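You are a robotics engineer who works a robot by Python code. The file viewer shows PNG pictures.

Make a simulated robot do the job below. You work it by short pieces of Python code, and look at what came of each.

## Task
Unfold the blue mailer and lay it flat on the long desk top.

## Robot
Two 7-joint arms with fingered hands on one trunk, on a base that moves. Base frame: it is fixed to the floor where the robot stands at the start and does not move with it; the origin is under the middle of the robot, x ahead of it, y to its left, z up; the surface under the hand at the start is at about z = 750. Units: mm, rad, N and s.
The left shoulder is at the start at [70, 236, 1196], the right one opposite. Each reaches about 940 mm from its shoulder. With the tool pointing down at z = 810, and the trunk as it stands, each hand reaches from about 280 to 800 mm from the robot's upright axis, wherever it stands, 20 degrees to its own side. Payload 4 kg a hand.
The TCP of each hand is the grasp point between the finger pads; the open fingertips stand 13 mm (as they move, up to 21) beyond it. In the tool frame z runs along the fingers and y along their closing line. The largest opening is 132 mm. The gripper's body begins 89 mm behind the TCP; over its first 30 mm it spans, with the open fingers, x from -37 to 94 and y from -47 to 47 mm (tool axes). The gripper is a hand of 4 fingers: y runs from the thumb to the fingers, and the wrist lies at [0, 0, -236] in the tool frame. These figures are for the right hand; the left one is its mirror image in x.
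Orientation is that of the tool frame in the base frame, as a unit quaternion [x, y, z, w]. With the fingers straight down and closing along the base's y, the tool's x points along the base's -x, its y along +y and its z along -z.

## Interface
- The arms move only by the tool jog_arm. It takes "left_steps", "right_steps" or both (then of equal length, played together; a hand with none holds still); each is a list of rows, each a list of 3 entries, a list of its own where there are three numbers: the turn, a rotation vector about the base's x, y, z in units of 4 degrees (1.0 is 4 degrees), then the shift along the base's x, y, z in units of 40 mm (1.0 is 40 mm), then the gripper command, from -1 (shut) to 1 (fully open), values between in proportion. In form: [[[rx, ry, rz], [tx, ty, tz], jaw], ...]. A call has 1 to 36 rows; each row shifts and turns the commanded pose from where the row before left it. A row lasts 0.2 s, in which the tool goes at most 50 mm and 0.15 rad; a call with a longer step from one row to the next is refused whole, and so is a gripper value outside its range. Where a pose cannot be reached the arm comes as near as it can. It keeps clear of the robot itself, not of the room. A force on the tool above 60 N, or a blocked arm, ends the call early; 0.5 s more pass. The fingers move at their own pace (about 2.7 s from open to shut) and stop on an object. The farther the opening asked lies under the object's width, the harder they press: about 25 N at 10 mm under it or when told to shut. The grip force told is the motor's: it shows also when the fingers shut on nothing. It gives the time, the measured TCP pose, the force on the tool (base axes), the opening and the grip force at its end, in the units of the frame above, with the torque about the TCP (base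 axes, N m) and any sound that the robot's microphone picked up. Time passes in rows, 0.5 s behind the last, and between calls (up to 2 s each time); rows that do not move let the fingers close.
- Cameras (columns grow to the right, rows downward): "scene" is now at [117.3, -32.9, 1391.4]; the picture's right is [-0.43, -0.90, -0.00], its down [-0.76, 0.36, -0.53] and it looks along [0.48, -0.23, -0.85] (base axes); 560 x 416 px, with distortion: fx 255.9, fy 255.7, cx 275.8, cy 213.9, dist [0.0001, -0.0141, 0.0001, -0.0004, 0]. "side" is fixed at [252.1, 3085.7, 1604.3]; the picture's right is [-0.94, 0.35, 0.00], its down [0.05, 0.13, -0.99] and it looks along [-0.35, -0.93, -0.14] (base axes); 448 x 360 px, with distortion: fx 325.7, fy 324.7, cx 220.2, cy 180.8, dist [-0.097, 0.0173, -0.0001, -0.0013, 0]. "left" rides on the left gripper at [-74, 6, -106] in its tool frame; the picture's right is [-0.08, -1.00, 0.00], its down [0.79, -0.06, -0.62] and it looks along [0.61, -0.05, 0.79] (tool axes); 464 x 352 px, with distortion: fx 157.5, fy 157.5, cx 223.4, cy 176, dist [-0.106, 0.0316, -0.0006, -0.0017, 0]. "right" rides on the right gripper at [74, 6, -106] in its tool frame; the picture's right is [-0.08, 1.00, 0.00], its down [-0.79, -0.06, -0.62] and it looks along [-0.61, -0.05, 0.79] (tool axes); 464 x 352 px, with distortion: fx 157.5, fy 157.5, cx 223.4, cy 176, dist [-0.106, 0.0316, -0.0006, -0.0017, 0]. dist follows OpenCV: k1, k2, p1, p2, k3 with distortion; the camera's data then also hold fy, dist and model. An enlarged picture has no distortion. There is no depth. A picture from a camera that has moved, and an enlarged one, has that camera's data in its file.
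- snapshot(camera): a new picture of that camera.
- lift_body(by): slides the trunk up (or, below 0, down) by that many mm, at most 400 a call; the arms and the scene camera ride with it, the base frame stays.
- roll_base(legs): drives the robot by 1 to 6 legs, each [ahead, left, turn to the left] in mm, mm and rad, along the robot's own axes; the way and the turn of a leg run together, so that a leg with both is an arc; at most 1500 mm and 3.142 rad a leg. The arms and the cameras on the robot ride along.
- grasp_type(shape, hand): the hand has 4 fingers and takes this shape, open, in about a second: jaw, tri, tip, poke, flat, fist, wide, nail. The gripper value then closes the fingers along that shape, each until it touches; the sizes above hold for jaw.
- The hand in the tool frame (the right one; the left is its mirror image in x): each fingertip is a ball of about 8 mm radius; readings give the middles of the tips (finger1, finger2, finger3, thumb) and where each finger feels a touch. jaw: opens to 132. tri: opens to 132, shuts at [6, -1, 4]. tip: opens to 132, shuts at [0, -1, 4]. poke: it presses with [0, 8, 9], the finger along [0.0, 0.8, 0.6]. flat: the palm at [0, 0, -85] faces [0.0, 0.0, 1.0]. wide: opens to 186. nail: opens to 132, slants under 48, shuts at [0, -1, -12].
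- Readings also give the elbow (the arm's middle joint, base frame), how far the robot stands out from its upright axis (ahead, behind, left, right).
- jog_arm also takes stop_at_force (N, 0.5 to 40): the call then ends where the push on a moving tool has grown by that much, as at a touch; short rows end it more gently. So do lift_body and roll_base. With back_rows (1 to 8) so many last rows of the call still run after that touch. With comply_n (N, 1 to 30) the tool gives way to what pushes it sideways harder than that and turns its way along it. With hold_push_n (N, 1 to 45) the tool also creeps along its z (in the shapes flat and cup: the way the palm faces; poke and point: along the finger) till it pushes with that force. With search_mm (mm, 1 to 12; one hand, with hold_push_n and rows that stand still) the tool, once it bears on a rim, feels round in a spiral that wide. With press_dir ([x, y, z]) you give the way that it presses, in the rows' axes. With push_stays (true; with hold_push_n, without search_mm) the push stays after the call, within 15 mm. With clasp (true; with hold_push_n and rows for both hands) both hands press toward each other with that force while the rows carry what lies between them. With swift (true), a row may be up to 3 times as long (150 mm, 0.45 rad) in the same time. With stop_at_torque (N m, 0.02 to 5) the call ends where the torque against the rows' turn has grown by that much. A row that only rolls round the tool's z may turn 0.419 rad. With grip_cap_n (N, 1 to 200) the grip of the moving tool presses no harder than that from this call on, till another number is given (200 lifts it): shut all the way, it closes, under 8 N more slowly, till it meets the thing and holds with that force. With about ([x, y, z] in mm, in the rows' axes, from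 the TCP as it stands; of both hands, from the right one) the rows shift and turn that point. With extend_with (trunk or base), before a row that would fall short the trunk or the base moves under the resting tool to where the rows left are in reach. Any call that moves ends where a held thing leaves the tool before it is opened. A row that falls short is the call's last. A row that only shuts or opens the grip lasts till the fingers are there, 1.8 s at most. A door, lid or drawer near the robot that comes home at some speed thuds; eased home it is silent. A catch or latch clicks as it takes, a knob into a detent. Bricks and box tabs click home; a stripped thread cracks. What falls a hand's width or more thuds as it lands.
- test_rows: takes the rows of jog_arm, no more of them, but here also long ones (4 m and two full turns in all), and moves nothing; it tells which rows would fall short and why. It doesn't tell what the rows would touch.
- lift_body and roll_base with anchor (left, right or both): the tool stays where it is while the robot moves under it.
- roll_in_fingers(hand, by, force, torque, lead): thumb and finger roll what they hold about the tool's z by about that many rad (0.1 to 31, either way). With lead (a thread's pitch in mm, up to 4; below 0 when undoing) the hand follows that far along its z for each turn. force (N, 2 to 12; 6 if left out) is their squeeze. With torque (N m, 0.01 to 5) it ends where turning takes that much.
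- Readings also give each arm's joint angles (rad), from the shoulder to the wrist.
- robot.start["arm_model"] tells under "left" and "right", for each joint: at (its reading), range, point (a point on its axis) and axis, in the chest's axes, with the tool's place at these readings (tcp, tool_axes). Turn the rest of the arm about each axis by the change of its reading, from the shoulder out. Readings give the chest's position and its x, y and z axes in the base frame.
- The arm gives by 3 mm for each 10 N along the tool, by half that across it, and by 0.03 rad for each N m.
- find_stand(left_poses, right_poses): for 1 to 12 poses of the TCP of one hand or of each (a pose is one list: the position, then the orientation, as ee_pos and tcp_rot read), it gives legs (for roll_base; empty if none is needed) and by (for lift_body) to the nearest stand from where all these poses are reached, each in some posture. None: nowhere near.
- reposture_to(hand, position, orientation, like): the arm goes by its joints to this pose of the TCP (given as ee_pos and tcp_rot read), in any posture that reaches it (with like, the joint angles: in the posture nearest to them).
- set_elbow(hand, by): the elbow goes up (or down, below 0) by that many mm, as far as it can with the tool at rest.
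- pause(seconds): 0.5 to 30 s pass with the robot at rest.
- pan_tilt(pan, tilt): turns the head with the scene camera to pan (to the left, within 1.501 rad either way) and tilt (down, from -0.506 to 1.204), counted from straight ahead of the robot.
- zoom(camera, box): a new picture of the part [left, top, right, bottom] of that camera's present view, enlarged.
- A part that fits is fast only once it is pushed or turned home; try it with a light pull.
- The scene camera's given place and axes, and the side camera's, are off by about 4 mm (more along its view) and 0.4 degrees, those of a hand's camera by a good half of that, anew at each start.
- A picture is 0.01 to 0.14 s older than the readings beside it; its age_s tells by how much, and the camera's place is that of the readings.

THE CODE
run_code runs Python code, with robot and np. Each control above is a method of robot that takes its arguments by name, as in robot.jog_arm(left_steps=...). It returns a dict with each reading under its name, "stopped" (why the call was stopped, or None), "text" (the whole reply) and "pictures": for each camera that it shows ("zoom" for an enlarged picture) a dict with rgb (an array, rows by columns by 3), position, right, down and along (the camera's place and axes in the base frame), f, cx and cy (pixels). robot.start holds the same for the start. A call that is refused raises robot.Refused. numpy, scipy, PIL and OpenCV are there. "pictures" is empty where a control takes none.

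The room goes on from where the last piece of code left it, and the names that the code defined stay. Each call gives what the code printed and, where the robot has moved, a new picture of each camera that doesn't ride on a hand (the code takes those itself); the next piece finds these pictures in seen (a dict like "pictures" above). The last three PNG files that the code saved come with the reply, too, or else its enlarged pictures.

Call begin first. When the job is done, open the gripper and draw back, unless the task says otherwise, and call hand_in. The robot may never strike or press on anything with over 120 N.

Request:
begin()

```text
The code runs in /workdir/runs/start0.
clock: 0.0
left_ee_pos: [482.8, -48.5, 1050.3]
left_tcp_rot: [-0.001, 1.0, 0.001, -0.001]
left_contact_force: [-0.1, 0.5, -1.0]
left_moment: [0.01, -0.01, -0.01]
left_gripper_width: 132.0
left_gripper_force: 0.1
left_shape: jaw
left_fingertips: [[-23.1, 73.4, 5.6], [0.3, 74.7, 5.4], [22.5, 73.7, 4.4], [0.1, -75.5, 3.8]]
left_joint angles: [2.162, 0.051, -1.806, 1.578, -1.363, 0.588, -1.623]
left_elbow: [363.7, 220.8, 1382.8]
right_ee_pos: [403.5, -537.3, 1043.0]
right_tcp_rot: [-0.001, 1.0, -0.001, -0.001]
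right_contact_force: [0.6, -0.4, -0.2]
right_moment: [-0.01, 0.02, -0.02]
right_gripper_width: 131.7
right_gripper_force: 0.0
right_shape: jaw
right_fingertips: [[23.2, 74.1, 5.0], [-0.7, 74.3, 5.5], [-23.5, 74.6, 4.8], [-0.1, -74.6, 3.4]]
right_joint angles: [-0.051, 2.072, 0.075, 1.799, -1.463, 0.489, 0.288]
right_elbow: [108.7, -538.9, 1364.1]
trunk travel left (down, up): [-675.0, 265.0]
robot x, y, heading: [0.2, -0.6, 0.002]
stands out: [583.0, 288.0, 298.0, 625.0]
chest position: [3.1, -2.6, 1195.2]
chest axes: [[1.0, 0.0, -0.003], [0.0, 1.0, 0.0021], [0.003, -0.0021, 1.0]]
head pan, tilt: [-0.443, 1.005]
at 0 s; pictures: scene, side
```

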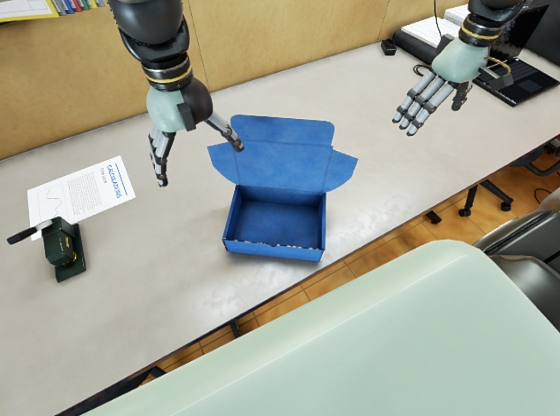

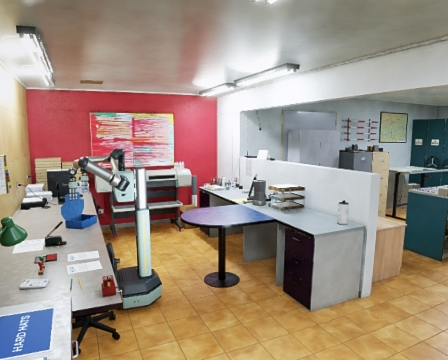

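```python
from PIL import Image
print(robot.start.keys())
print(robot.start['arm_model'])
r=robot.zoom(camera='scene',box=[190,100,380,280])
z=r['pictures']['zoom']; print({k:v for k,v in z.items() if k!='rgb'}, z['rgb'].shape)
Image.fromarray(z['rgb']).save('z.png')
for c in ['left','right']:
    r=robot.snapshot(camera=c); p=r['pictures'][c]
    print({k:v for k,v in p.items() if k!='rgb'})
    Image.fromarray(p['rgb']).resize((928,704),Image.LANCZOS).save(c+'.png')
```

```text
dict_keys(['stopped', 'text', 'clock', 'left_ee_pos', 'left_tcp_rot', 'left_contact_force', 'left_moment', 'left_gripper_width', 'left_gripper_force', 'left_shape', 'left_fingertips', 'left_joint angles', 'left_elbow', 'right_ee_pos', 'right_tcp_rot', 'right_contact_force', 'right_moment', 'right_gripper_width', 'right_gripper_force', 'right_shape', 'right_fingertips', 'right_joint angles', 'right_elbow', 'trunk travel left (down, up)', 'robot x, y, heading', 'stands out', 'chest position', 'chest axes', 'head pan, tilt', 'pictures', 'arm_model'])
{'left': {'at': [2.16229, 0.05044, -1.80694, 1.57708, -1.3631, 0.58748, -1.62333], 'range': [[-1.15192, 2.96706], [-0.40143, 2.56563], [-2.56563, 2.56563], [0.03491, 2.51327], [-1.46608, 1.46608], [-2.00713, 2.00713], [-3.00197, 3.00197]], 'point': [[66.5, 164.7, 0.1], [66.5, 238.0, 0.0], [152.7, 243.3, 58.3], [359.3, 225.4, 189.1], [431.9, -45.4, 159.6], [475.6, -43.3, 94.4], [475.9, -43.5, 39.4]], 'axis': [[0.0, -1.0, 0.0021], [-0.56, 0.0017, 0.8285], [-0.8274, -0.0516, -0.5592], [0.5347, 0.2319, -0.8126], [-0.8285, -0.0455, -0.5581], [-0.0526, 0.9986, -0.0033], [-0.0049, 0.0031, 1.0]], 'slides': [False, False, False, False, False, False, False], 'tcp': [476.8, -44.0, -141.9], 'tool_axes': [[-1.0, -0.0001, -0.0049], [-0.0001, 1.0, -0.0031], [0.0049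, -0.0031, -1.0]]}, 'right': {'at': [-0.04974, 2.07171, 0.07453, 1.79978, -1.46224, 0.48817, 0.28868], 'range': [[-1.15192, 2.96706], [-0.40143, 2.56563], [-2.56563, 2.56563], [0.03491, 2.51327], [-1.46608, 1.46608], [-2.00713, 2.00713], [-3.00197, 3.00197]], 'point': [[66.5, -159.8, 0.8], [66.5, -233.0, 1.0], [68.8, -324.3, 51.1], [105.6, -536.3, 168.8], [384.6, -497.3, 158.1], [395.5, -532.8, 88.9], [395.8, -533.0, 33.9]], 'axis': [[0.0, -1.0, 0.0021], [-0.9989, 0.0001, 0.0468], [0.0225, -0.8761, 0.4815], [-0.0335, 0.4807, 0.8762], [0.2487, -0.8451, 0.4732], [0.9587, 0.2845, 0.0042], [0.0054, -0.0033, -1.0]], 'slides': [False, False, False, False, False, False, False], 'tcp': [396.8, -533.6, -147.4], 'tool_axes': [[-1.0, 0.0002, -0.0054], [0.0002, 1.0, -0.0033], [0.0054, -0.0033, -1.0]]}}
{'position': array([ 117.3,  -32.9, 1391.4]), 'right': array([-4.291e-01, -9.033e-01, -6.000e-04]), 'down': array([-0.7641,  0.3633, -0.533 ]), 'along': array([ 0.4817, -0.2283, -0.8461]), 'f': 586.6, 'cx': 258.6, 'cy': 261.8, 'age_s': 0.037} (414, 560, 3)
{'position': array([ 556.1,  -43.5, 1155.8]), 'right': array([ 7.77e-02, -9.97e-01, -9.00e-04]), 'down': array([-0.7848, -0.0618,  0.6166]), 'along': array([-0.6148, -0.0472, -0.7873]), 'f': 157.5, 'cx': 223.4, 'cy': 176.0, 'fy': 157.5, 'dist': array([-0.106 ,  0.0316, -0.0006, -0.0017,  0.    ]), 'model': 'radial', 'age_s': 0.034}
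{'position': array([ 329.4, -532.8, 1150.3]), 'right': array([0.0772, 0.997 , 0.001 ]), 'down': array([ 0.785 , -0.0614,  0.6165]), 'along': array([ 0.6147, -0.0469, -0.7874]), 'f': 157.5, 'cx': 223.4, 'cy': 176.0, 'fy': 157.5, 'dist': array([-0.106 ,  0.0316, -0.0006, -0.0017,  0.    ]), 'model': 'radial', 'age_s': 0.038}
at 0 s; pictures: z.png, left.png, right.png
```

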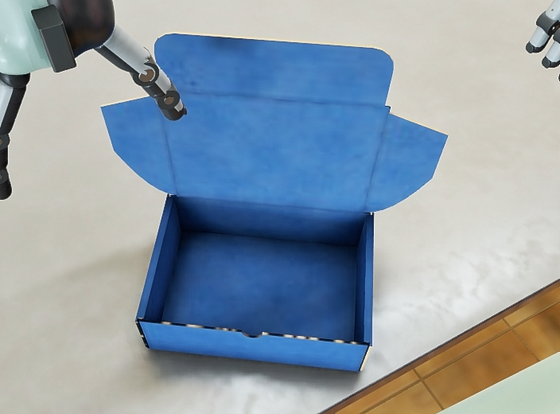

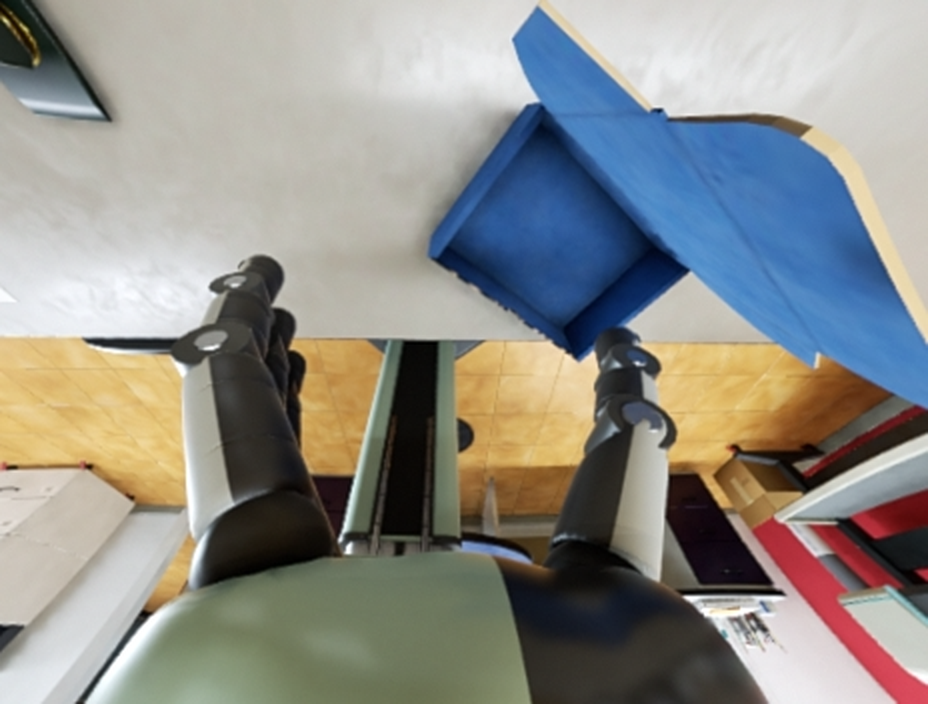

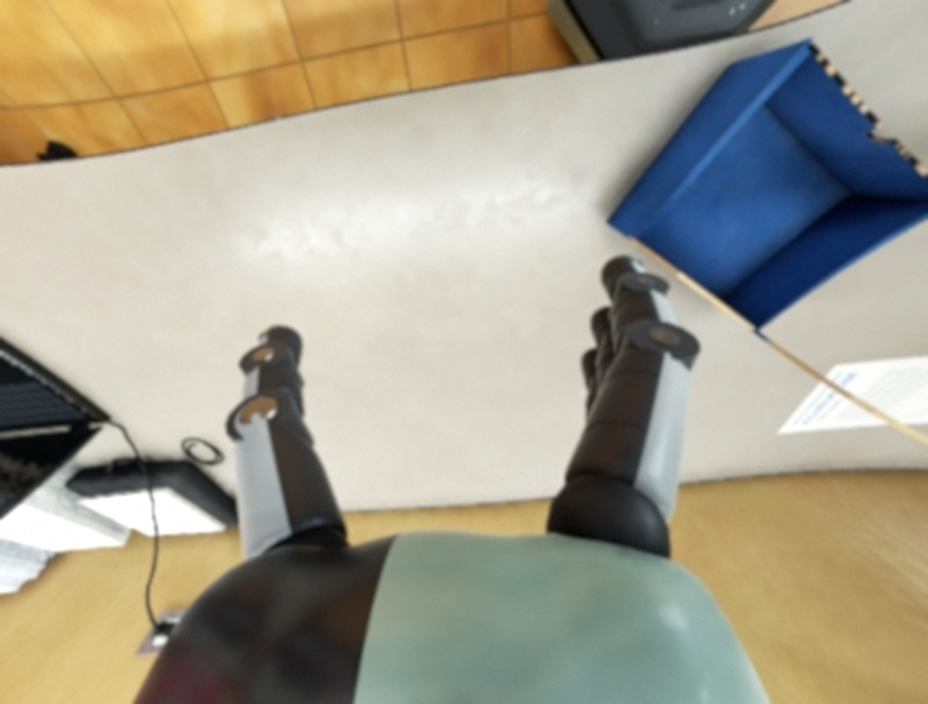

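```python
import cv2
from scipy.spatial.transform import Rotation as R
np.set_printoptions(precision=1,suppress=True,linewidth=150)
def ray(p,u,v):
    fx=p['f']; fy=p.get('fy',fx)
    if 'dist' in p:
        K=np.array([[fx,0,p['cx']],[0,fy,p['cy']],[0,0,1]])
        x,y=cv2.undistortPointsIter(np.array([[[u,v]]],float),K,np.array(p['dist'],float),None,None,(3,100,1e-9))[0,0]
    else:
        x=(u-p['cx'])/fx; y=(v-p['cy'])/fy
    d=np.array(p['right'])*x+np.array(p['down'])*y+np.array(p['along'])
    return np.array(p['position'],float),d/np.linalg.norm(d)
def onz(p,u,v,z):
    o,d=ray(p,u,v); return o+d*(z-o[2])/d[2]
def proj(p,X):
    X=np.atleast_2d(np.array(X,float))-p['position']
    C=np.stack([X@p['right'],X@p['down'],X@p['along']],1)
    fx=p['f']; fy=p.get('fy',fx)
    K=np.array([[fx,0,p['cx']],[0,fy,p['cy']],[0,0,1]])
    o,_=cv2.projectPoints(C,np.zeros(3),np.zeros(3),K,np.array(p.get('dist',np.zeros(5)),float))
    return o[:,0]
def tri(*obs):
    A=np.zeros((3,3));b=np.zeros(3);rs=[]
    for p,u,v in obs:
        o,d=ray(p,u,v); M=np.eye(3)-np.outer(d,d);A+=M;b+=M@o;rs.append((o,M))
    X=np.linalg.solve(A,b)
    return X,[round(float(np.linalg.norm(M@(X-o))),1) for o,M in rs]
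def scaled(p,s):
    q=dict(p); q['rgb']=np.array(Image.fromarray(p['rgb']).resize((int(p['rgb'].shape[1]*s),int(p['rgb'].shape[0]*s)),Image.LANCZOS))
    q['f']=p['f']*s; q['fy']=p.get('fy',p['f'])*s; q['cx']=(p['cx']+.5)*s-.5; q['cy']=(p['cy']+.5)*s-.5
    return q
P={}
def save(p,name,gamma=1.0):
    P[name]=p
    im=p['rgb']
    if gamma!=1: im=(255*(im/255.)**gamma).astype(np.uint8)
    Image.fromarray(im).save(name+'.png')
def snap(c,name=None,s=2,gamma=1.0):
    p=scaled(robot.snapshot(camera=c)['pictures'][c],s); save(p,name or c,gamma); return p
def zoom(c,box,name,s=1.6,gamma=1.0):
    p=scaled(robot.zoom(camera=c,box=box)['pictures']['zoom'],s); save(p,name,gamma); return p
zoom('scene',[215,175,335,270],'z1',gamma=0.7)
zoom('left',[200,40,360,190],'z2',gamma=0.7)
zoom('right',[290,10,464,180],'z3',gamma=0.7)
S0=robot.start['pictures']['scene']
for uv in [(60,413),(560,152),(0,160),(380,42)]:
    print(uv,onz(S0,*uv,750))
```

```text
(60, 413) [239.5 392.7 750. ]
(560, 152) [  280.6 -1245.9   750. ]
(0, 160) [1099.5  570.9  750. ]
(380, 42) [ 1203.3 -1147.4   750. ]
at 0 s; pictures: z1.png, z2.png, z3.png
```

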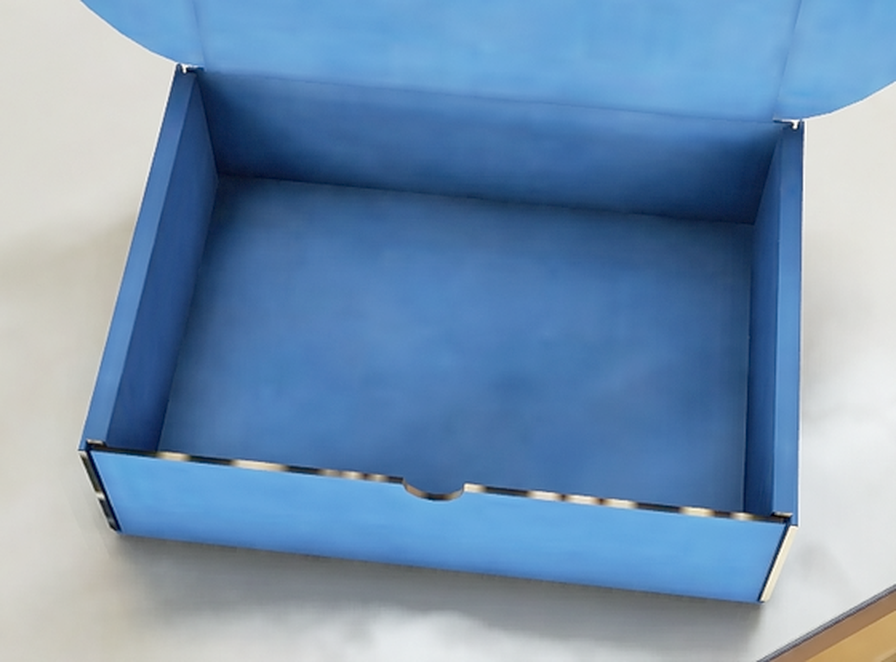

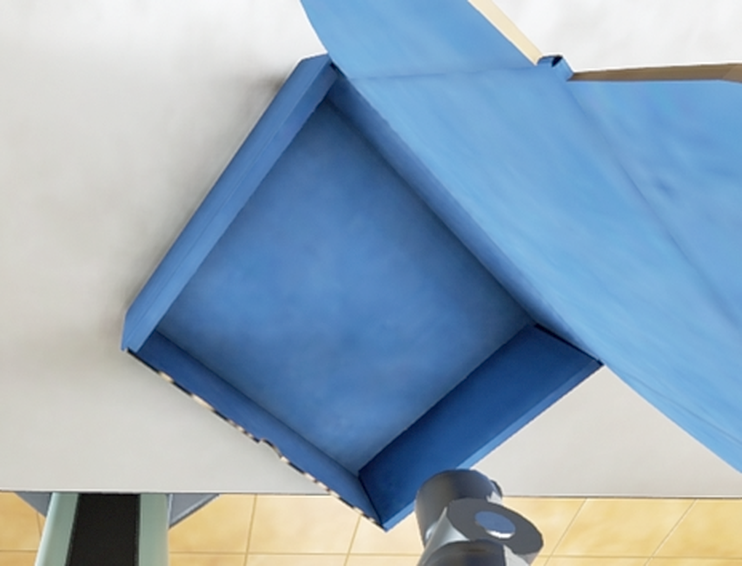

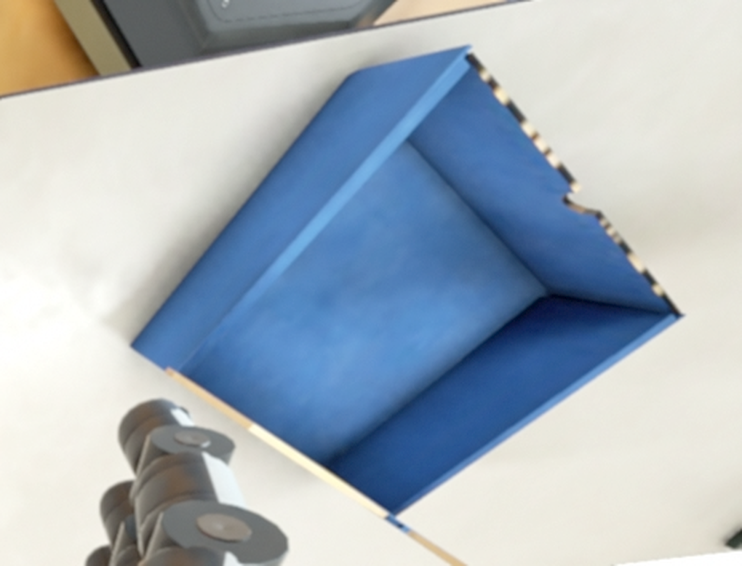

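```python
z1,z2,z3=P['z1'],P['z2'],P['z3']
print('FLtop',tri((z1,80,450),(z2,122,348),(z3,683,316)))
print('FRtop',tri((z1,798,525),(z2,386,531),(z3,468,46)))
print('BLtop',tri((z1,177,65),(z2,328,55)))
print('BRtop',tri((z1,803,121),(z2,603,365)))
print('floor BL',tri((z1,218,175),(z2,325,97)))
print('floor BR',tri((z1,754,224),(z2,533,323)))
print('floor FL',tri((z2,156,331),(z3,548,294)))
print('floor FR',tri((z2,359,473),(z3,408,141)))
print('bot FL',onz(z1,119,532,750),'bot FR',onz(z1,762,602,750), tri((z1,762,602),(z3,350,73)))
print('bot BR',onz(z3,132,346,750),'bot BL',onz(z2,302,60,750))
z0=scaled(z,1)
L=scaled(robot.snapshot(camera='left')['pictures']['left'],2)
Rr=scaled(robot.snapshot(camera='right')['pictures']['right'],2)
print('lid TL',tri((z0,162,92),(L,657,110)))
print('lid TR',tri((z0,390,106),(L,818,365)))
print('dust L',tri((z0,101,105),(L,541,5)))
for uv in [(330,413),(559,281)]: print(onz(z0,*uv,750))
for uv in [(0,336),(400,340),(780,343)]: print(onz(L,*uv,750))
for uv in [(0,165),(400,95),(780,20),(400,510),(900,470)]: print(onz(Rr,*uv,750))
```

```text
FLtop (array([431.3, -34.2, 824.3]), [1.7, 3.5, 4.7])
FRtop (array([ 297.8, -248.5,  823.8]), [2.2, 2.4, 4.1])
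BLtop (array([ 575.1, -124.4,  826.8]), [2.0, 2.0])
BRtop (array([ 441.7, -338.4,  827.1]), [1.5, 1.5])
floor BL (array([ 559.7, -134.9,  769.5]), [4.3, 4.3])
floor BR (array([ 444.1, -329.4,  757.7]), [0.6, 0.6])
floor FL (array([426.3, -57.2, 769.2]), [5.8, 5.8])
floor FR (array([ 332.2, -226.9,  791.9]), [4.6, 4.6])
bot FL [429.9 -36.5 750. ] bot FR [ 297.4 -248.1  750. ] (array([ 299.8, -247.9,  749. ]), [2.2, 2.2])
bot BR [ 449.5 -338.4  750. ] bot BL [ 576.  -126.4  750. ]
lid TL (array([ 569.7, -139.6,  985.6]), [1.7, 1.7])
lid TR (array([ 442.9, -324.1,  999.3]), [1.9, 1.9])
dust L (array([600.6, -81.7, 966.8]), [1.1, 1.1])
[ 268.9 -192.4  750. ]
[ 293.2 -537.   750. ]
[214.5 686.7 750. ]
[258.5   9.1 750. ]
[ 305.5 -648.1  750. ]
[  331.6 -1043.6   750. ]
[ 304.8 -578.6  750. ]
[ 279.7 -220.9  750. ]
[1186.3 -730.3  750. ]
[1111.5  564.3  750. ]
at 0 s; pictures: none, as the robot has not moved
```

```python
for n,uv in dict(punch1=(57,282),punch2=(86,270),punch3=(75,222),paper1=(135,197),paper2=(120,156),paper3=(27,191),laptop=(514,106),lap2=(465,75)).items(): print(n,onz(S0,*uv,750))
ST={'r':robot.start}
JAW={'left':1.0,'right':1.0}
def upd(r,show=True,hands=('left','right')):
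    ST['r']=r
    if show:
        if r.get('stopped'): print('STOPPED:',r['stopped'])
        for h in hands:
            print(h,np.array(r[h+'_ee_pos']),'F',np.array(r[h+'_contact_force']),'M',r[h+'_moment'],'w',r[h+'_gripper_width'],'g',r[h+'_gripper_force'])
        for k in r:
            if 'sound' in k or 'touch' in k or 'heard' in k: print(' ',k,r[k])
    return r
def pose(h):
    r=ST['r']; return np.array(r[h+'_ee_pos'],float),R.from_quat(r[h+'_tcp_rot'])
def ori(zdir,ydir):
    z=np.array(zdir,float); z/=np.linalg.norm(z); y=np.array(ydir,float); y=y-z*(y@z); y/=np.linalg.norm(y)
    return R.from_matrix(np.stack([np.cross(y,z),y,z],1))
def rows_between(p0,R0,p1,R1,jaw,n):
    dp=(np.array(p1,float)-p0)/n/40; dr=np.degrees((R1*R0.inv()).as_rotvec())/n/4
    return [[dr.tolist(),dp.tolist(),float(jaw)] for _ in range(n)]
def nrows(p0,R0,p1,R1,step,rstep):
    return int(max(1,np.ceil(np.linalg.norm(np.array(p1)-p0)/step),np.ceil((R1*R0.inv()).magnitude()/rstep)))
def plan(tg,step=30,rstep=0.12):
    # tg: {hand:[(pos,rot,jaw),...]}
    out={h:[] for h in tg}; cur={h:pose(h) for h in tg}; jw=dict(JAW)
    for i in range(len(next(iter(tg.values())))):
        n=1; T={}
        for h in tg:
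            w=list(tg[h][i])+[None,None]; p1=cur[h][0] if w[0] is None else np.array(w[0],float); R1=cur[h][1] if w[1] is None else w[1]
            if w[2] is not None: jw[h]=w[2]
            T[h]=(p1,R1); n=max(n,nrows(*cur[h],p1,R1,step,rstep))
        for h in tg:
            out[h]+=rows_between(*cur[h],*T[h],jw[h],n); cur[h]=T[h]
    return out
def play(rows,show=True,**kw):
    n=len(next(iter(rows.values())))
    for i in range(0,n,36):
        r=robot.jog_arm(**{h+'_steps':rows[h][i:i+36] for h in rows},**kw)
        for h in rows: JAW[h]=rows[h][min(n,i+36)-1][2]
        upd(r,False)
        if r['stopped']: break
    return upd(r,show,tuple(rows))
def go(step=30,rstep=0.12,show=True,left=None,right=None,**kw):
    tg={h:(v if isinstance(v,list) else [v]) for h,v in (('left',left),('right',right)) if v is not None}
    return play(plan(tg,step,rstep),show,**kw)
def test(step=45,rstep=0.145,left=None,right=None):
    tg={h:(v if isinstance(v,list) else [v]) for h,v in (('left',left),('right',right)) if v is not None}
    rows=plan(tg,step,rstep)
    r=robot.test_rows(**{h+'_steps':rows[h] for h in rows}); print(len(next(iter(rows.values()))),'rows:',r['text']); return r
r=robot.pan_tilt(pan=-1.2,tilt=1.0); print(r['text']); upd(r)
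snap('scene','s1')
zoom('side',[20,140,200,330],'s2')
r=robot.pan_tilt(pan=-0.443,tilt=1.005); upd(r)
```

```text
punch1 [536.6 387.4 750. ]
punch2 [538.8 316.4 750. ]
punch3 [708.9 335.3 750. ]
paper1 [725.5 161.  750. ]
paper2 [928.7 179.7 750. ]
paper3 [900.6 472.3 750. ]
laptop [  536.  -1320.7   750. ]
lap2 [  789.7 -1311.2   750. ]
clock: 1.5
left_ee_pos: [483.1, -48.6, 1050.6]
left_tcp_rot: [-0.001, 1.0, 0.001, -0.001]
left_contact_force: [-0.1, 0.4, -0.6]
left_moment: [0.0, 0.0, -0.04]
left_gripper_width: 132.0
left_gripper_force: 0.1
left_shape: jaw
left_fingertips: [[-23.1, 73.4, 5.6], [0.3, 74.7, 5.4], [22.5, 73.7, 4.4], [0.1, -75.5, 3.8]]
left_joint angles: [2.162, 0.049, -1.808, 1.574, -1.365, 0.59, -1.627]
left_elbow: [361.7, 222.8, 1382.3]
right_ee_pos: [403.1, -537.5, 1042.8]
right_tcp_rot: [-0.001, 1.0, 0.0, -0.002]
right_contact_force: [0.2, 0.2, -0.8]
right_moment: [0.01, -0.01, 0.0]
right_gripper_width: 131.7
right_gripper_force: 0.0
right_shape: jaw
right_fingertips: [[23.2, 74.1, 5.0], [-0.7, 74.3, 5.5], [-23.5, 74.6, 4.8], [-0.1, -74.6, 3.4]]
right_joint angles: [-0.049, 2.072, 0.073, 1.799, -1.463, 0.489, 0.286]
right_elbow: [108.7, -538.9, 1364.1]
trunk travel left (down, up): [-675.0, 265.0]
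robot x, y, heading: [0.2, -0.6, 0.002]
stands out: [584.0, 288.0, 298.0, 625.0]
chest position: [3.1, -2.6, 1195.2]
chest axes: [[1.0, 0.0, -0.003], [0.0, 1.0, 0.0021], [0.003, -0.0021, 1.0]]
head pan, tilt: [-1.201, 1.002]
left [ 483.1  -48.6 1050.6] F [-0.1  0.4 -0.6] M [0.0, 0.0, -0.04] w 132.0 g 0.1
right [ 403.1 -537.5 1042.8] F [ 0.2  0.2 -0.8] M [0.01, -0.01, 0.0] w 131.7 g 0.0
left [ 483.1  -48.6 1050.6] F [ 0.1  0.2 -0.2] M [-0.02, 0.04, -0.01] w 132.0 g 0.1
right [ 403.1 -537.5 1042.8] F [ 0.5 -0.9 -0.5] M [0.0, 0.02, -0.02] w 131.7 g 0.2
at 3 s; pictures: scene, side, s1.png, s2.png
```

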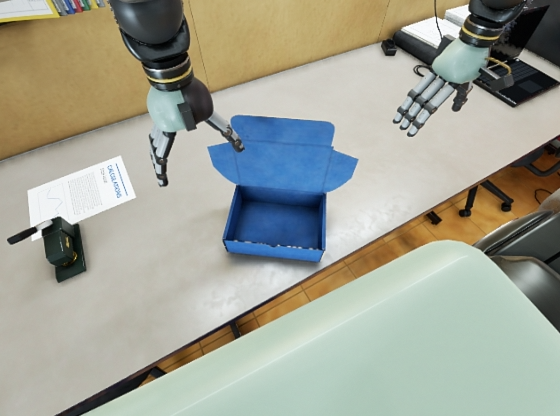

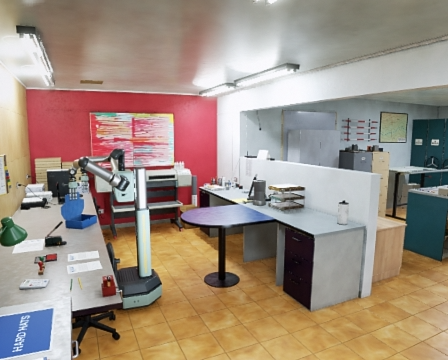

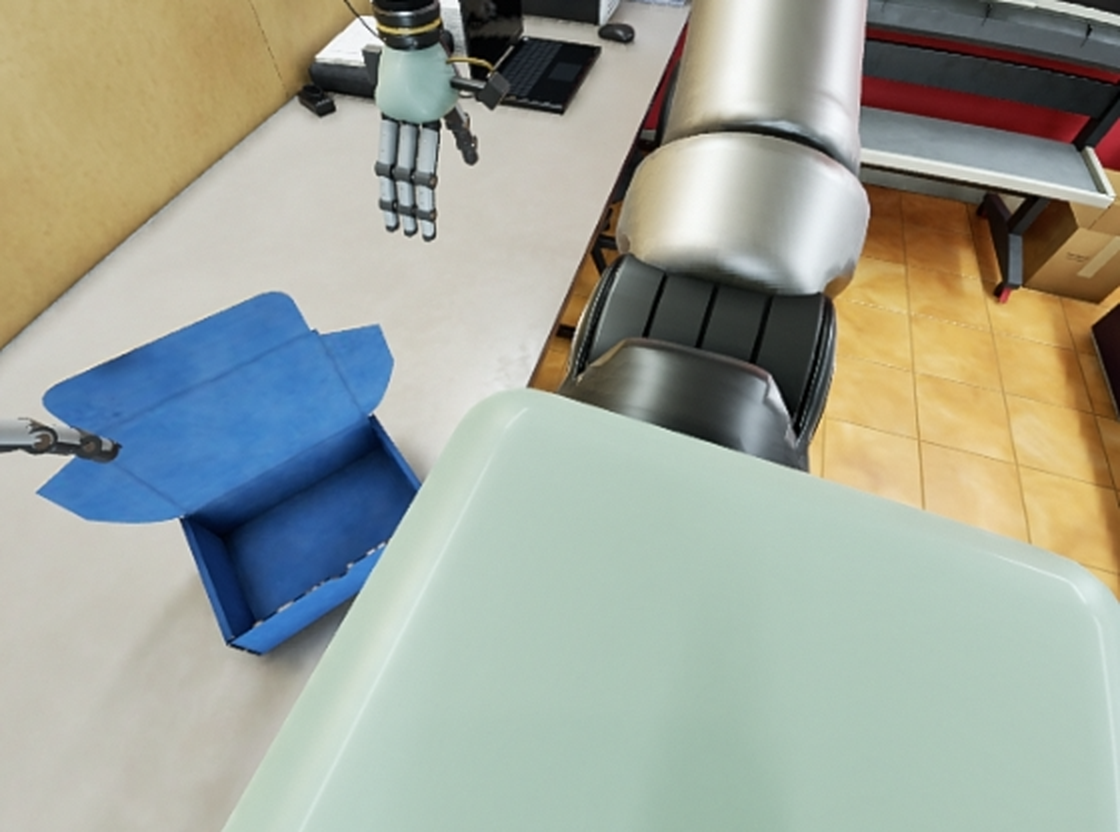

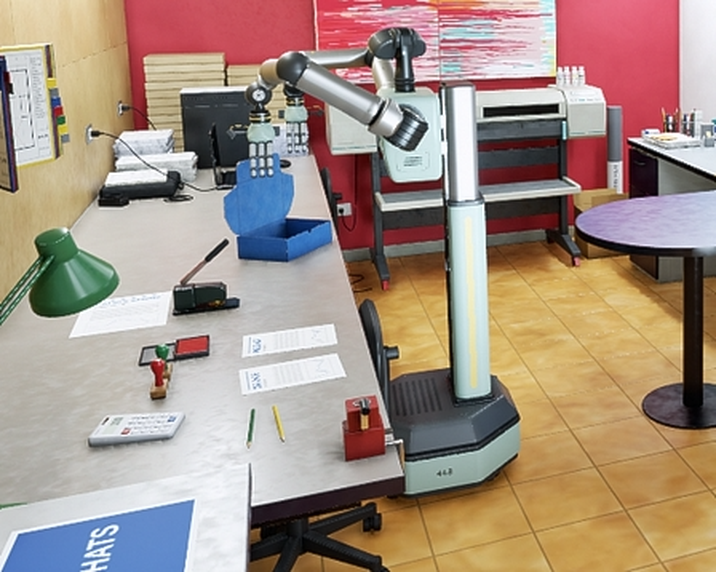

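```python
DOWN_R=ori([0,0,-1],[0,1,0]); DOWN_L=ori([0,0,-1],[0,-1,0])
def Rz(d): return R.from_euler('z',d,degrees=True)
go(left=([430,150,1080],None))
for s in (1,-1):
    test(left=[([430,200,1080],Rz(90*s)*DOWN_R),([430,250,1080],Rz(179*s)*DOWN_R)])
print(ST['r']['left_joint angles'],ST['r']['left_elbow'])
```

```text
left [ 429.2  148.4 1080. ] F [ 0.2 -0.3  0.3] M [-0.01, -0.06, -0.03] w 132.0 g 0.1
22 rows: every row is in reach
left fingertips at the last pose, as now bent (base frame): [[405.0, 179.0, 1075.0], [428.0, 179.0, 1075.0], [451.0, 178.0, 1075.0], [431.0, 329.0, 1077.0]]
22 rows: left hand would fall short: row 10, 11, 12, 13, 14, 15, 16, 17, 18, 19, 20, 21, 22 (row 10: joint 3, 7 at its end (1 is at the shoulder); short by 4.0 mm and 0.105 rad; another posture of the arm reaches the last pose; with extend_with the robot looks for a place from which the rows are in reach)
left fingertips at the last pose, as now bent (base frame): [[408.0, 178.0, 1075.0], [431.0, 179.0, 1075.0], [454.0, 179.0, 1075.0], [428.0, 329.0, 1077.0]]
[2.501, 0.567, -2.068, 2.108, -1.222, 0.681, -1.676] [265.9, 396.8, 1433.7]
at 5 s; pictures: scene, side
```

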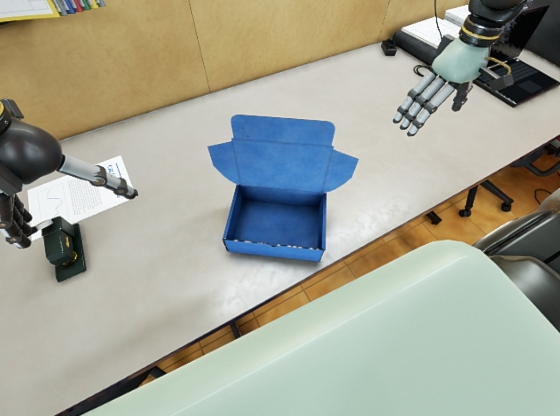

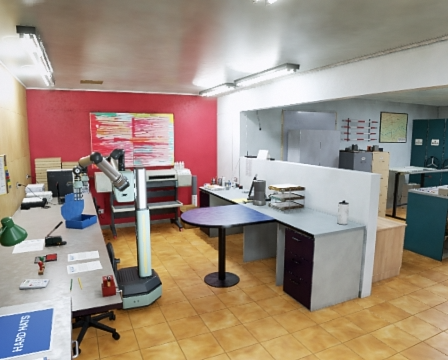

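```python
go(left=[([430,230,1080],Rz(90)*DOWN_R),([430,330,1080],DOWN_L)])
print(ST['r']['left_joint angles'],ST['r']['left_elbow'])
r=robot.roll_base(legs=[[0,-230,0]]); upd(r); print(r['robot x, y, heading'])
r=robot.pan_tilt(pan=0,tilt=1.0); upd(r,False)
```

```text
left [ 430.1  333.4 1079.7] F [-0.3 -1.4  0.2] M [0.05, 0.0, 0.01] w 132.0 g 0.1
[2.676, 0.934, -2.347, 2.065, -1.477, 0.599, 0.909] [190.9, 499.5, 1387.4]
left [ 429.5  102.  1080.4] F [ 0.   0.8 -0.7] M [0.03, 0.01, 0.02] w 132.0 g 0.0
right [ 403.9 -768.1 1044.4] F [ 0.2 -0.3 -0.6] M [-0.02, -0.02, 0.03] w 131.7 g 0.0
[2.1, -227.1, 0.002]
at 15 s; pictures: scene, side
```

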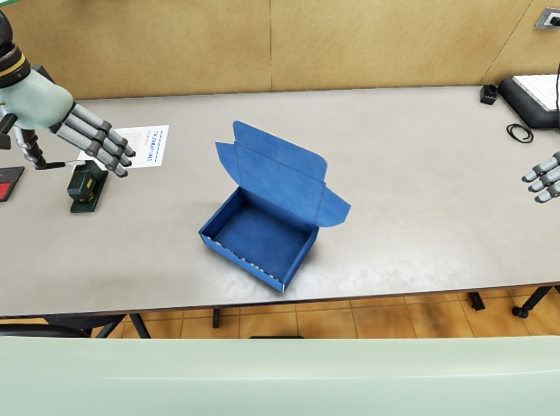

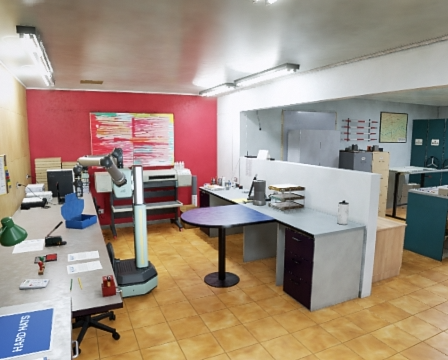

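```python
AM=robot.start['arm_model']
from scipy.optimize import least_squares
def fk(h,q,chest=None):
    m=AM[h]; Rm=np.eye(3); t=np.zeros(3); pts=[]
    for i in range(7):
        p=np.array(m['point'][i]); a=np.array(m['axis'][i]); a=a/np.linalg.norm(a)
        pts.append(Rm@p+t)
        Ri=R.from_rotvec(a*(q[i]-m['at'][i])).as_matrix()
        t=Rm@(p-Ri@p)+t; Rm=Rm@Ri
    tcp=Rm@np.array(m['tcp'])+t; Rt=Rm@np.array(m['tool_axes']).T
    c=np.array(ST['r']['chest position']) if chest is None else np.array(chest); A=np.array(ST['r']['chest axes']).T
    return A@tcp+c,R.from_matrix(A@Rt),[A@p+c for p in pts]
def ik(h,p,Rt,q0=None,chest=None,w=0.02):
    rg=np.array(AM[h]['range']); mid=rg.mean(1); half=(rg[:,1]-rg[:,0])/2
    def f(q):
        pp,RR,_=fk(h,q,chest)
        return np.r_[(pp-p)/100,(RR*Rt.inv()).as_rotvec()*2,w*((q-mid)/half)**3]
    s=least_squares(f,np.clip(q0 if q0 is not None else mid,rg[:,0]+.01,rg[:,1]-.01),bounds=(rg[:,0],rg[:,1]))
    return s.x,np.linalg.norm(s.fun[:6]),np.abs((s.x-mid)/half).max()
for h in ('left','right'):
    p,Rt,pts=fk(h,ST['r'][h+'_joint angles']); print(h,p,pose(h)[0],pts[3],ST['r'][h+'_joint angles'])
rng=np.random.default_rng(0)
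c=np.array(ST['r']['chest position'])
for dz in (0,100,200):
  for h,p,Rt in (('left',[520,-110,820],DOWN_L),('right',[520,-350,820],DOWN_R)):
    seen_=[]
    for k in range(8):
        rg=np.array(AM[h]['range']); q,e,m=ik(h,np.array(p),Rt,rng.uniform(rg[:,0],rg[:,1]),chest=c+[0,0,dz])
        if e<0.01 and not any(np.abs(q-s).max()<0.2 for s in seen_):
            seen_.append(q); print(dz,h,np.round(q,2).tolist(),round(m,2),fk(h,q,c+[0,0,dz])[2][3])
```

```text
left [ 426.1  105.8 1081.6] [ 430.5  103.6 1081.4] [ 188.5  274.8 1386.7] [2.677, 0.934, -2.346, 2.068, -1.478, 0.597, 0.913]
right [ 400.6 -763.9 1045.9] [ 404.1 -767.6 1044.7] [ 110.8 -766.  1364.2] [-0.056, 2.072, 0.073, 1.794, -1.459, 0.489, 0.284]
0 left [1.79, 0.39, -2.09, 1.71, -1.11, 0.14, 1.3] 0.82 [ 395.7  116.3 1252.5]
0 right [1.79, 0.41, -2.09, 1.72, -1.11, 0.13, 1.29] 0.82 [ 394.9 -575.7 1252.6]
100 left [0.28, 0.01, -0.39, 1.64, 0.33, -1.92, -1.51] 0.95 [191.7  -0.6 969.6]
100 left [1.51, 0.38, -2.01, 1.54, -1.1, -0.04, 1.16] 0.78 [ 400.4  111.1 1261.8]
100 right [1.51, 0.4, -2.01, 1.55, -1.1, -0.05, 1.16] 0.78 [ 399.6 -570.5 1262.2]
100 right [0.27, 0.01, -0.37, 1.65, 0.33, -1.92, -1.52] 0.95 [ 190.5 -455.8  969.6]
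200 left [1.2, 0.34, -1.85, 1.27, -1.09, -0.21, 0.92] 0.74 [ 380.9   95.9 1267.1]
200 right [1.2, 0.36, -1.85, 1.28, -1.08, -0.22, 0.92] 0.74 [ 380.3 -555.  1267.8]
at 15 s; pictures: none, as the robot has not moved
```

```python
r=robot.lift_body(by=100); upd(r)
u=np.array([np.cos(np.radians(-32.1)),np.sin(np.radians(-32.1)),0]); v=np.array([-u[1],u[0],0])
tgt=np.array([372.5,-289.3,900])-u*15
q,e,m=ik('right',np.array([400,-500,1000]),Rz(-32)*DOWN_R,[1.51,0.4,-2.01,1.55,-1.1,-0.05,1.16]); print(q.round(2).tolist(),e,m)
r=robot.reposture_to(hand='right',position=[400,-500,1000],orientation=(Rz(-32)*DOWN_R).as_quat().tolist(),like=q.tolist()); upd(r); print(r['right_joint angles'])
go(right=[(tgt+[0,-60,60],Rz(-32.1)*DOWN_R),(tgt,Rz(-32.1)*DOWN_R)])
print(ST['r']['right_joint angles'])
snap('right',gamma=0.7)
```

```text
left [ 429.9  101.6 1181.3] F [ 1.1 -0.2  0.7] M [0.01, 0.04, 0.03] w 132.0 g 0.1
right [ 403.7 -766.4 1142.7] F [0.5 1.  0.3] M [0.02, 0.05, 0.01] w 131.7 g 0.1
[2.11, 0.98, -2.17, 2.29, -1.27, 0.13, 1.8] 0.0002488587224564754 0.8675601270128875
left [ 429.8  103.4 1181.5] F [0.6 0.4 1.1] M [-0.02, 0.02, 0.0] w 132.0 g 0.0
right [ 400.6 -500.7 1000. ] F [-0.2  0.3 -0.8] M [0.01, -0.06, 0.01] w 131.7 g 0.1
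[2.149, 0.969, -2.22, 2.306, -1.239, 0.129, 1.812]
right [ 359.4 -278.5  899.9] F [ 0.2 -0.5  0.4] M [-0.01, -0.15, -0.08] w 131.8 g 0.0
  right_touch [None, [-8.9, 42.2, -71.0], [-15.3, 74.2, 5.4], None]
[1.778, 0.234, -2.084, 2.166, -1.077, -0.087, 2.426]
at 25 s; pictures: scene, side, right.png
```

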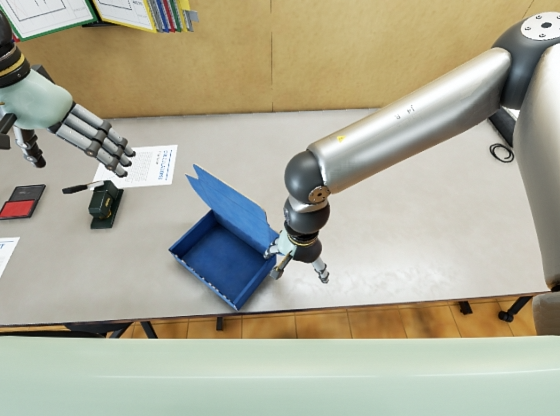

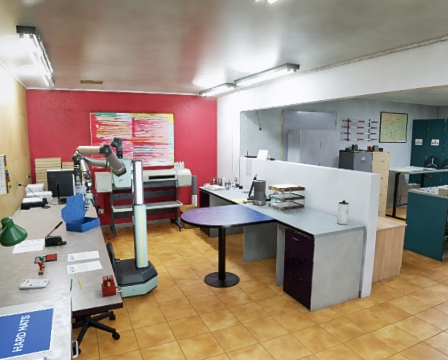

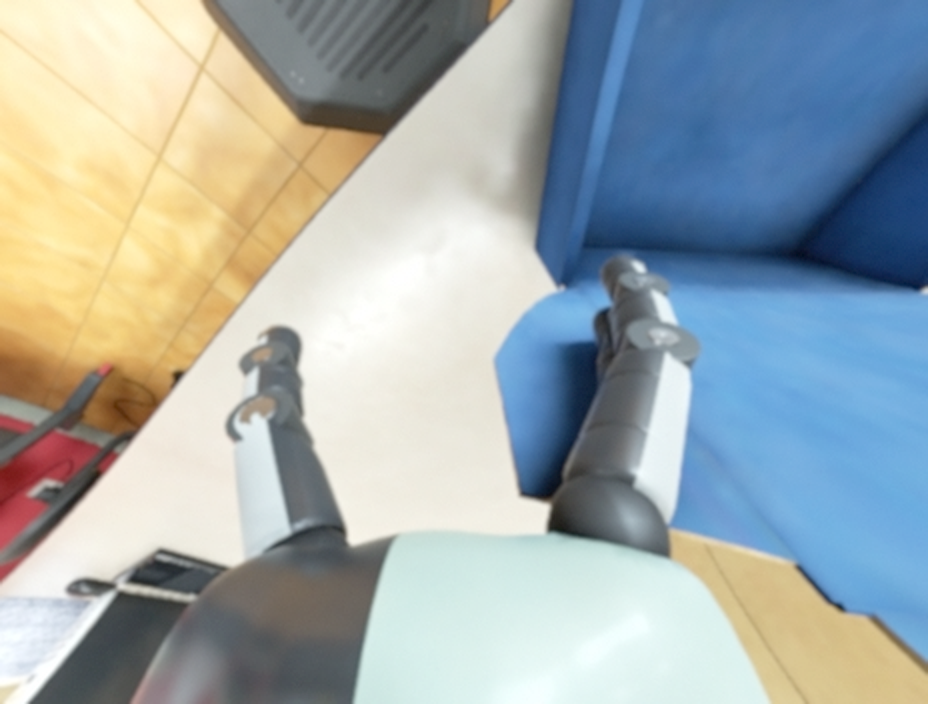

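```python
zoom('scene',[155,150,345,320],'z1',gamma=0.7)
zoom('side',[50,180,110,240],'z2',gamma=0.7)
print(ST['r']['text'])
```

```text
clock: 25.3
left_ee_pos: [430.0, 105.7, 1179.1]
left_tcp_rot: [1.0, 0.0, -0.002, 0.0]
left_contact_force: [-0.4, 0.1, -0.6]
left_moment: [-0.02, -0.03, -0.01]
left_gripper_width: 132.0
left_gripper_force: 0.1
left_shape: jaw
left_fingertips: [[-23.1, 73.4, 5.6], [0.3, 74.7, 5.4], [22.5, 73.7, 4.4], [0.1, -75.5, 3.8]]
left_joint angles: [2.683, 0.932, -2.349, 2.072, -1.477, 0.599, 0.915]
left_elbow: [186.2, 271.9, 1484.3]
right_ee_pos: [359.4, -278.5, 899.9]
right_tcp_rot: [0.279, 0.96, 0.0, 0.002]
right_contact_force: [0.2, -0.5, 0.4]
right_moment: [-0.01, -0.15, -0.08]
right_gripper_width: 131.8
right_gripper_force: 0.0
right_shape: jaw
right_fingertips: [[23.2, 74.1, 5.0], [-0.7, 74.3, 5.5], [-23.0, 74.3, 5.0], [0.6, -76.6, 3.5]]
right_touch: [-, [-8.9, 42.2, -71.0], [-15.3, 74.2, 5.4], -]
right_joint angles: [1.778, 0.234, -2.084, 2.166, -1.077, -0.087, 2.426]
right_elbow: [409.2, -516.0, 1353.6]
right joints allow a turn about the tool's z of: [0.524, -5.585]
trunk travel left (down, up): [-775.0, 165.0]
robot x, y, heading: [2.1, -227.0, 0.002]
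stands out: [486.0, 288.0, 587.0, 366.0]
chest position: [4.8, -227.9, 1294.7]
chest axes: [[1.0, 0.0018, -0.0034], [-0.0018, 1.0, -0.0018], [0.0034, 0.0018, 1.0]]
head pan, tilt: [-0.002, 1.002]
at 25 s; pictures: z1.png, z2.png
```

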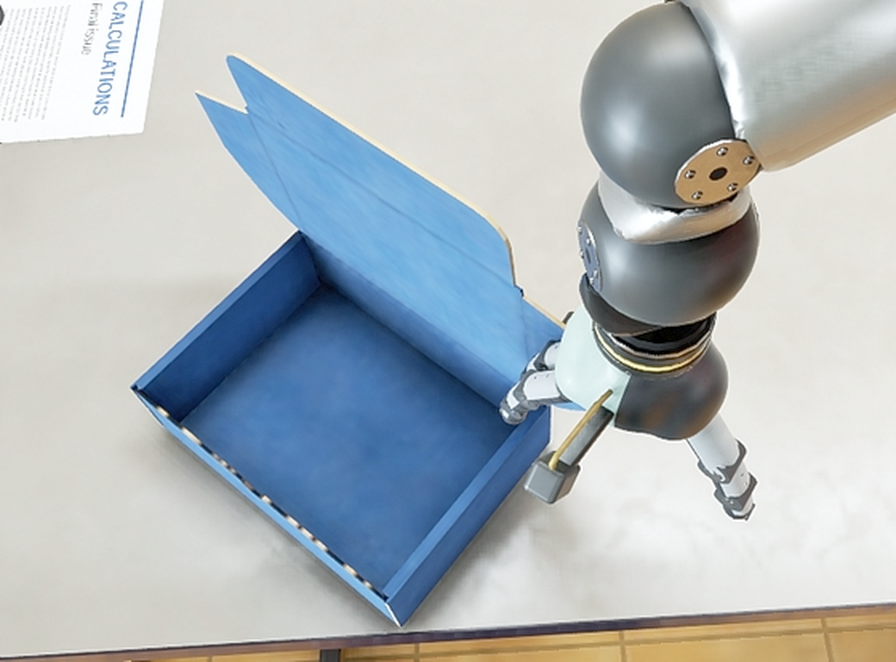

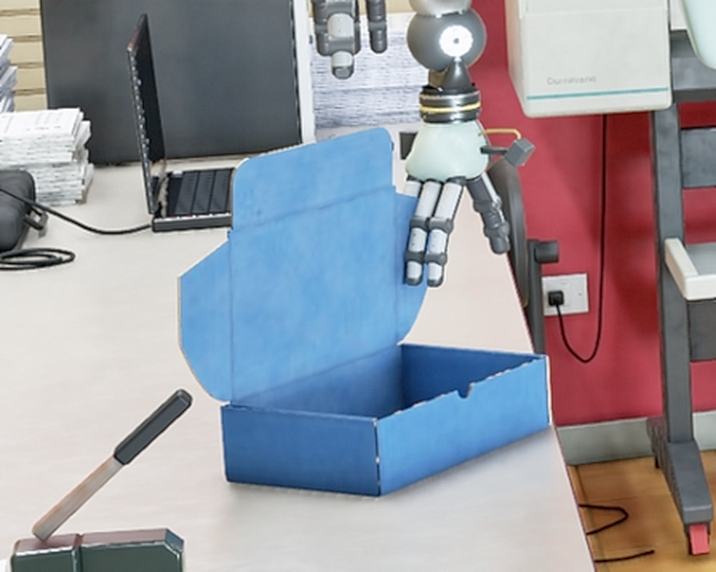

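```python
z1=P['z1']
a,b,c_=onz(z1,133,388,826),onz(z1,392,607,826),onz(z1,302,232,826); print(a,b,c_,np.degrees(np.arctan2(*(c_-a)[[1,0]])))
p,Rt=pose('right')
go(step=6,right=(p+u*35,None))
p,Rt=pose('right')
go(step=8,right=(p-v*70+[0,0,50],None))
snap('right',gamma=0.7)
```

```text
[427.4  74.  826. ] [ 274.  -127.5  826. ] [563.5 -30.8 826. ] -37.6047117265887
right [ 389.1 -298.3  899.5] F [ 0.1 -0.1  1.1] M [-0.03, -0.01, 0.04] w 131.8 g 0.1
right [ 350.5 -358.1  948.7] F [ 0.3  0.6 -0.8] M [0.01, 0.0, 0.01] w 131.8 g 0.2
at 30 s; pictures: scene, side, right.png
```

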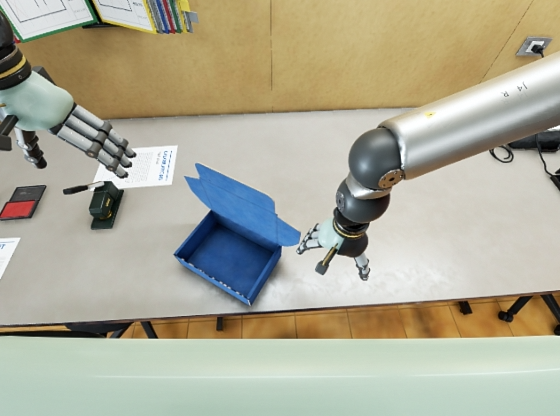

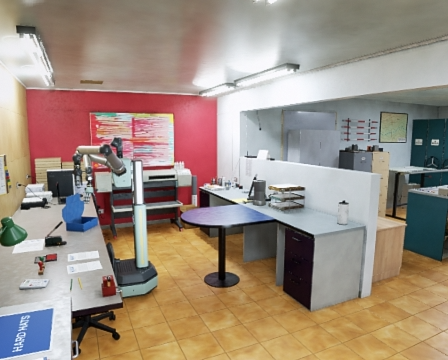

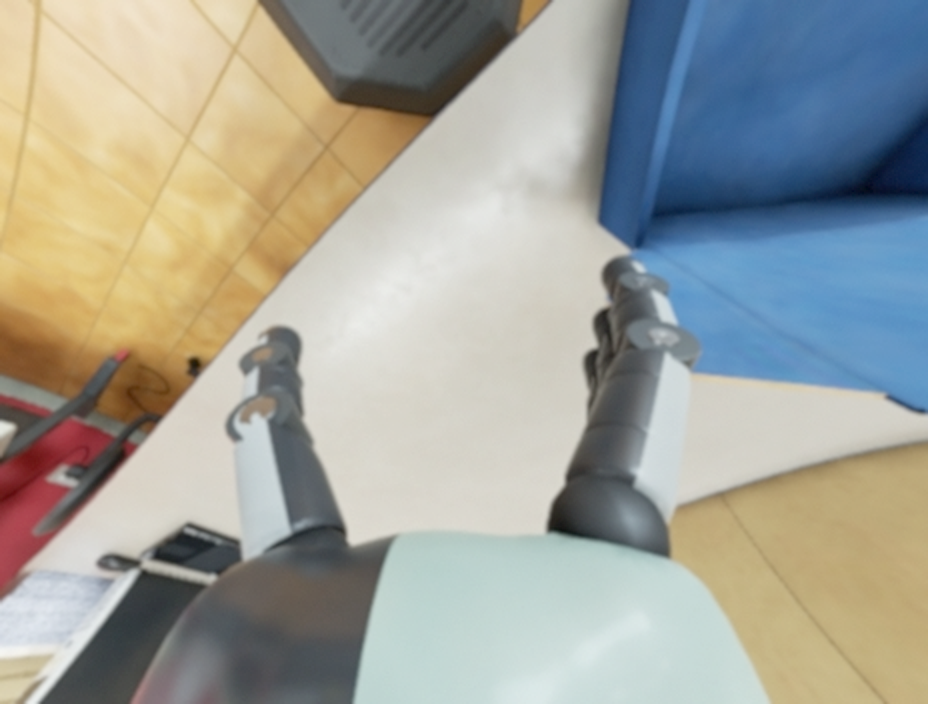

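```python
zoom('scene',[160,150,320,320],'z1',gamma=0.7,s=2)
print(P['z1']['rgb'].shape)
```

```text
(828, 1120, 3)
at 30 s; pictures: z1.png
```

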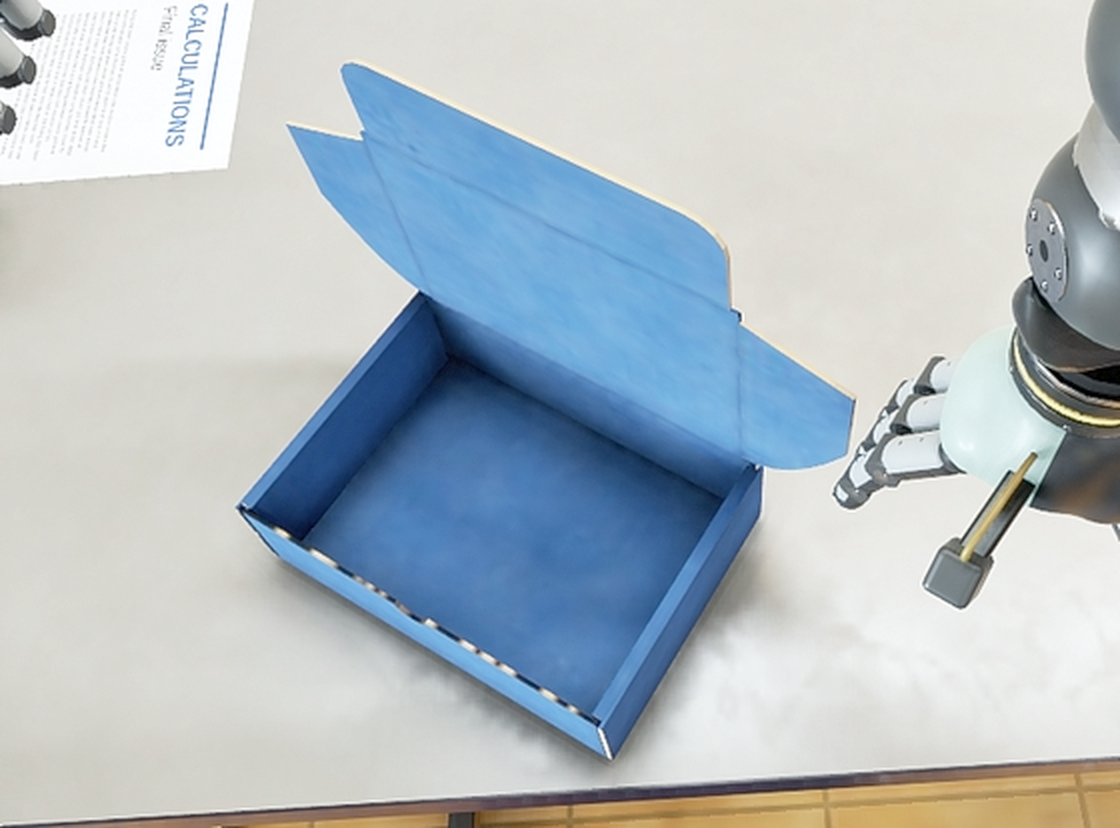

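```python
z1=P['z1']
FL,FR,BL,BR=[onz(z1,*uv,826) for uv in [(237,508),(605,730),(420,291),(761,468)]]
print(FL,FR,BL,BR)
def setbox(FL,FR,BL,BR):
    global C0,u,v,hd
    C0=(FL+FR+BL+BR)/4; C0[2]=750
    vv=FL-FR+BL-BR; uu=BL-FL+BR-FR
    hd=np.degrees(np.arctan2(vv[1],vv[0]))-90
    print('centre',C0,'hd',hd,np.degrees(np.arctan2(uu[1],uu[0])),'W',np.linalg.norm(vv)/2,'D',np.linalg.norm(uu)/2)
    u=Rz(hd).apply([1,0,0]); v=Rz(hd).apply([0,1,0])
def B(a,b,z): return C0+u*a+v*b+np.array([0,0,z])
def inB(X): d=np.array(X)-C0; return np.array([d@u,d@v,d[2]])
setbox(FL,FR,BL,BR)
print(inB(pose('right')[0]))
test(right=[(B(-10,-270,190),Rz(hd)*DOWN_R),(B(-10,-121,130),None),(B(-10,-121,50),None)])
```

```text
[414.1  58.2 826. ] [ 288.9 -161.6  826. ] [564.4 -27.1 826. ] [ 439.6 -245.1  826. ]
centre [426.7 -93.9 750. ] hd -29.722871747735454 -29.288258431879598 W 252.04218890334377 D 172.59172116962117
[  64.8 -267.3  198.7]
8 rows: every row is in reach
right fingertips at the last pose, as now bent (base frame): [[376.0, -119.0, 795.0], [396.0, -130.0, 795.0], [416.0, -142.0, 795.0], [321.0, -260.0, 797.0]]
at 30 s; pictures: scene, side
```

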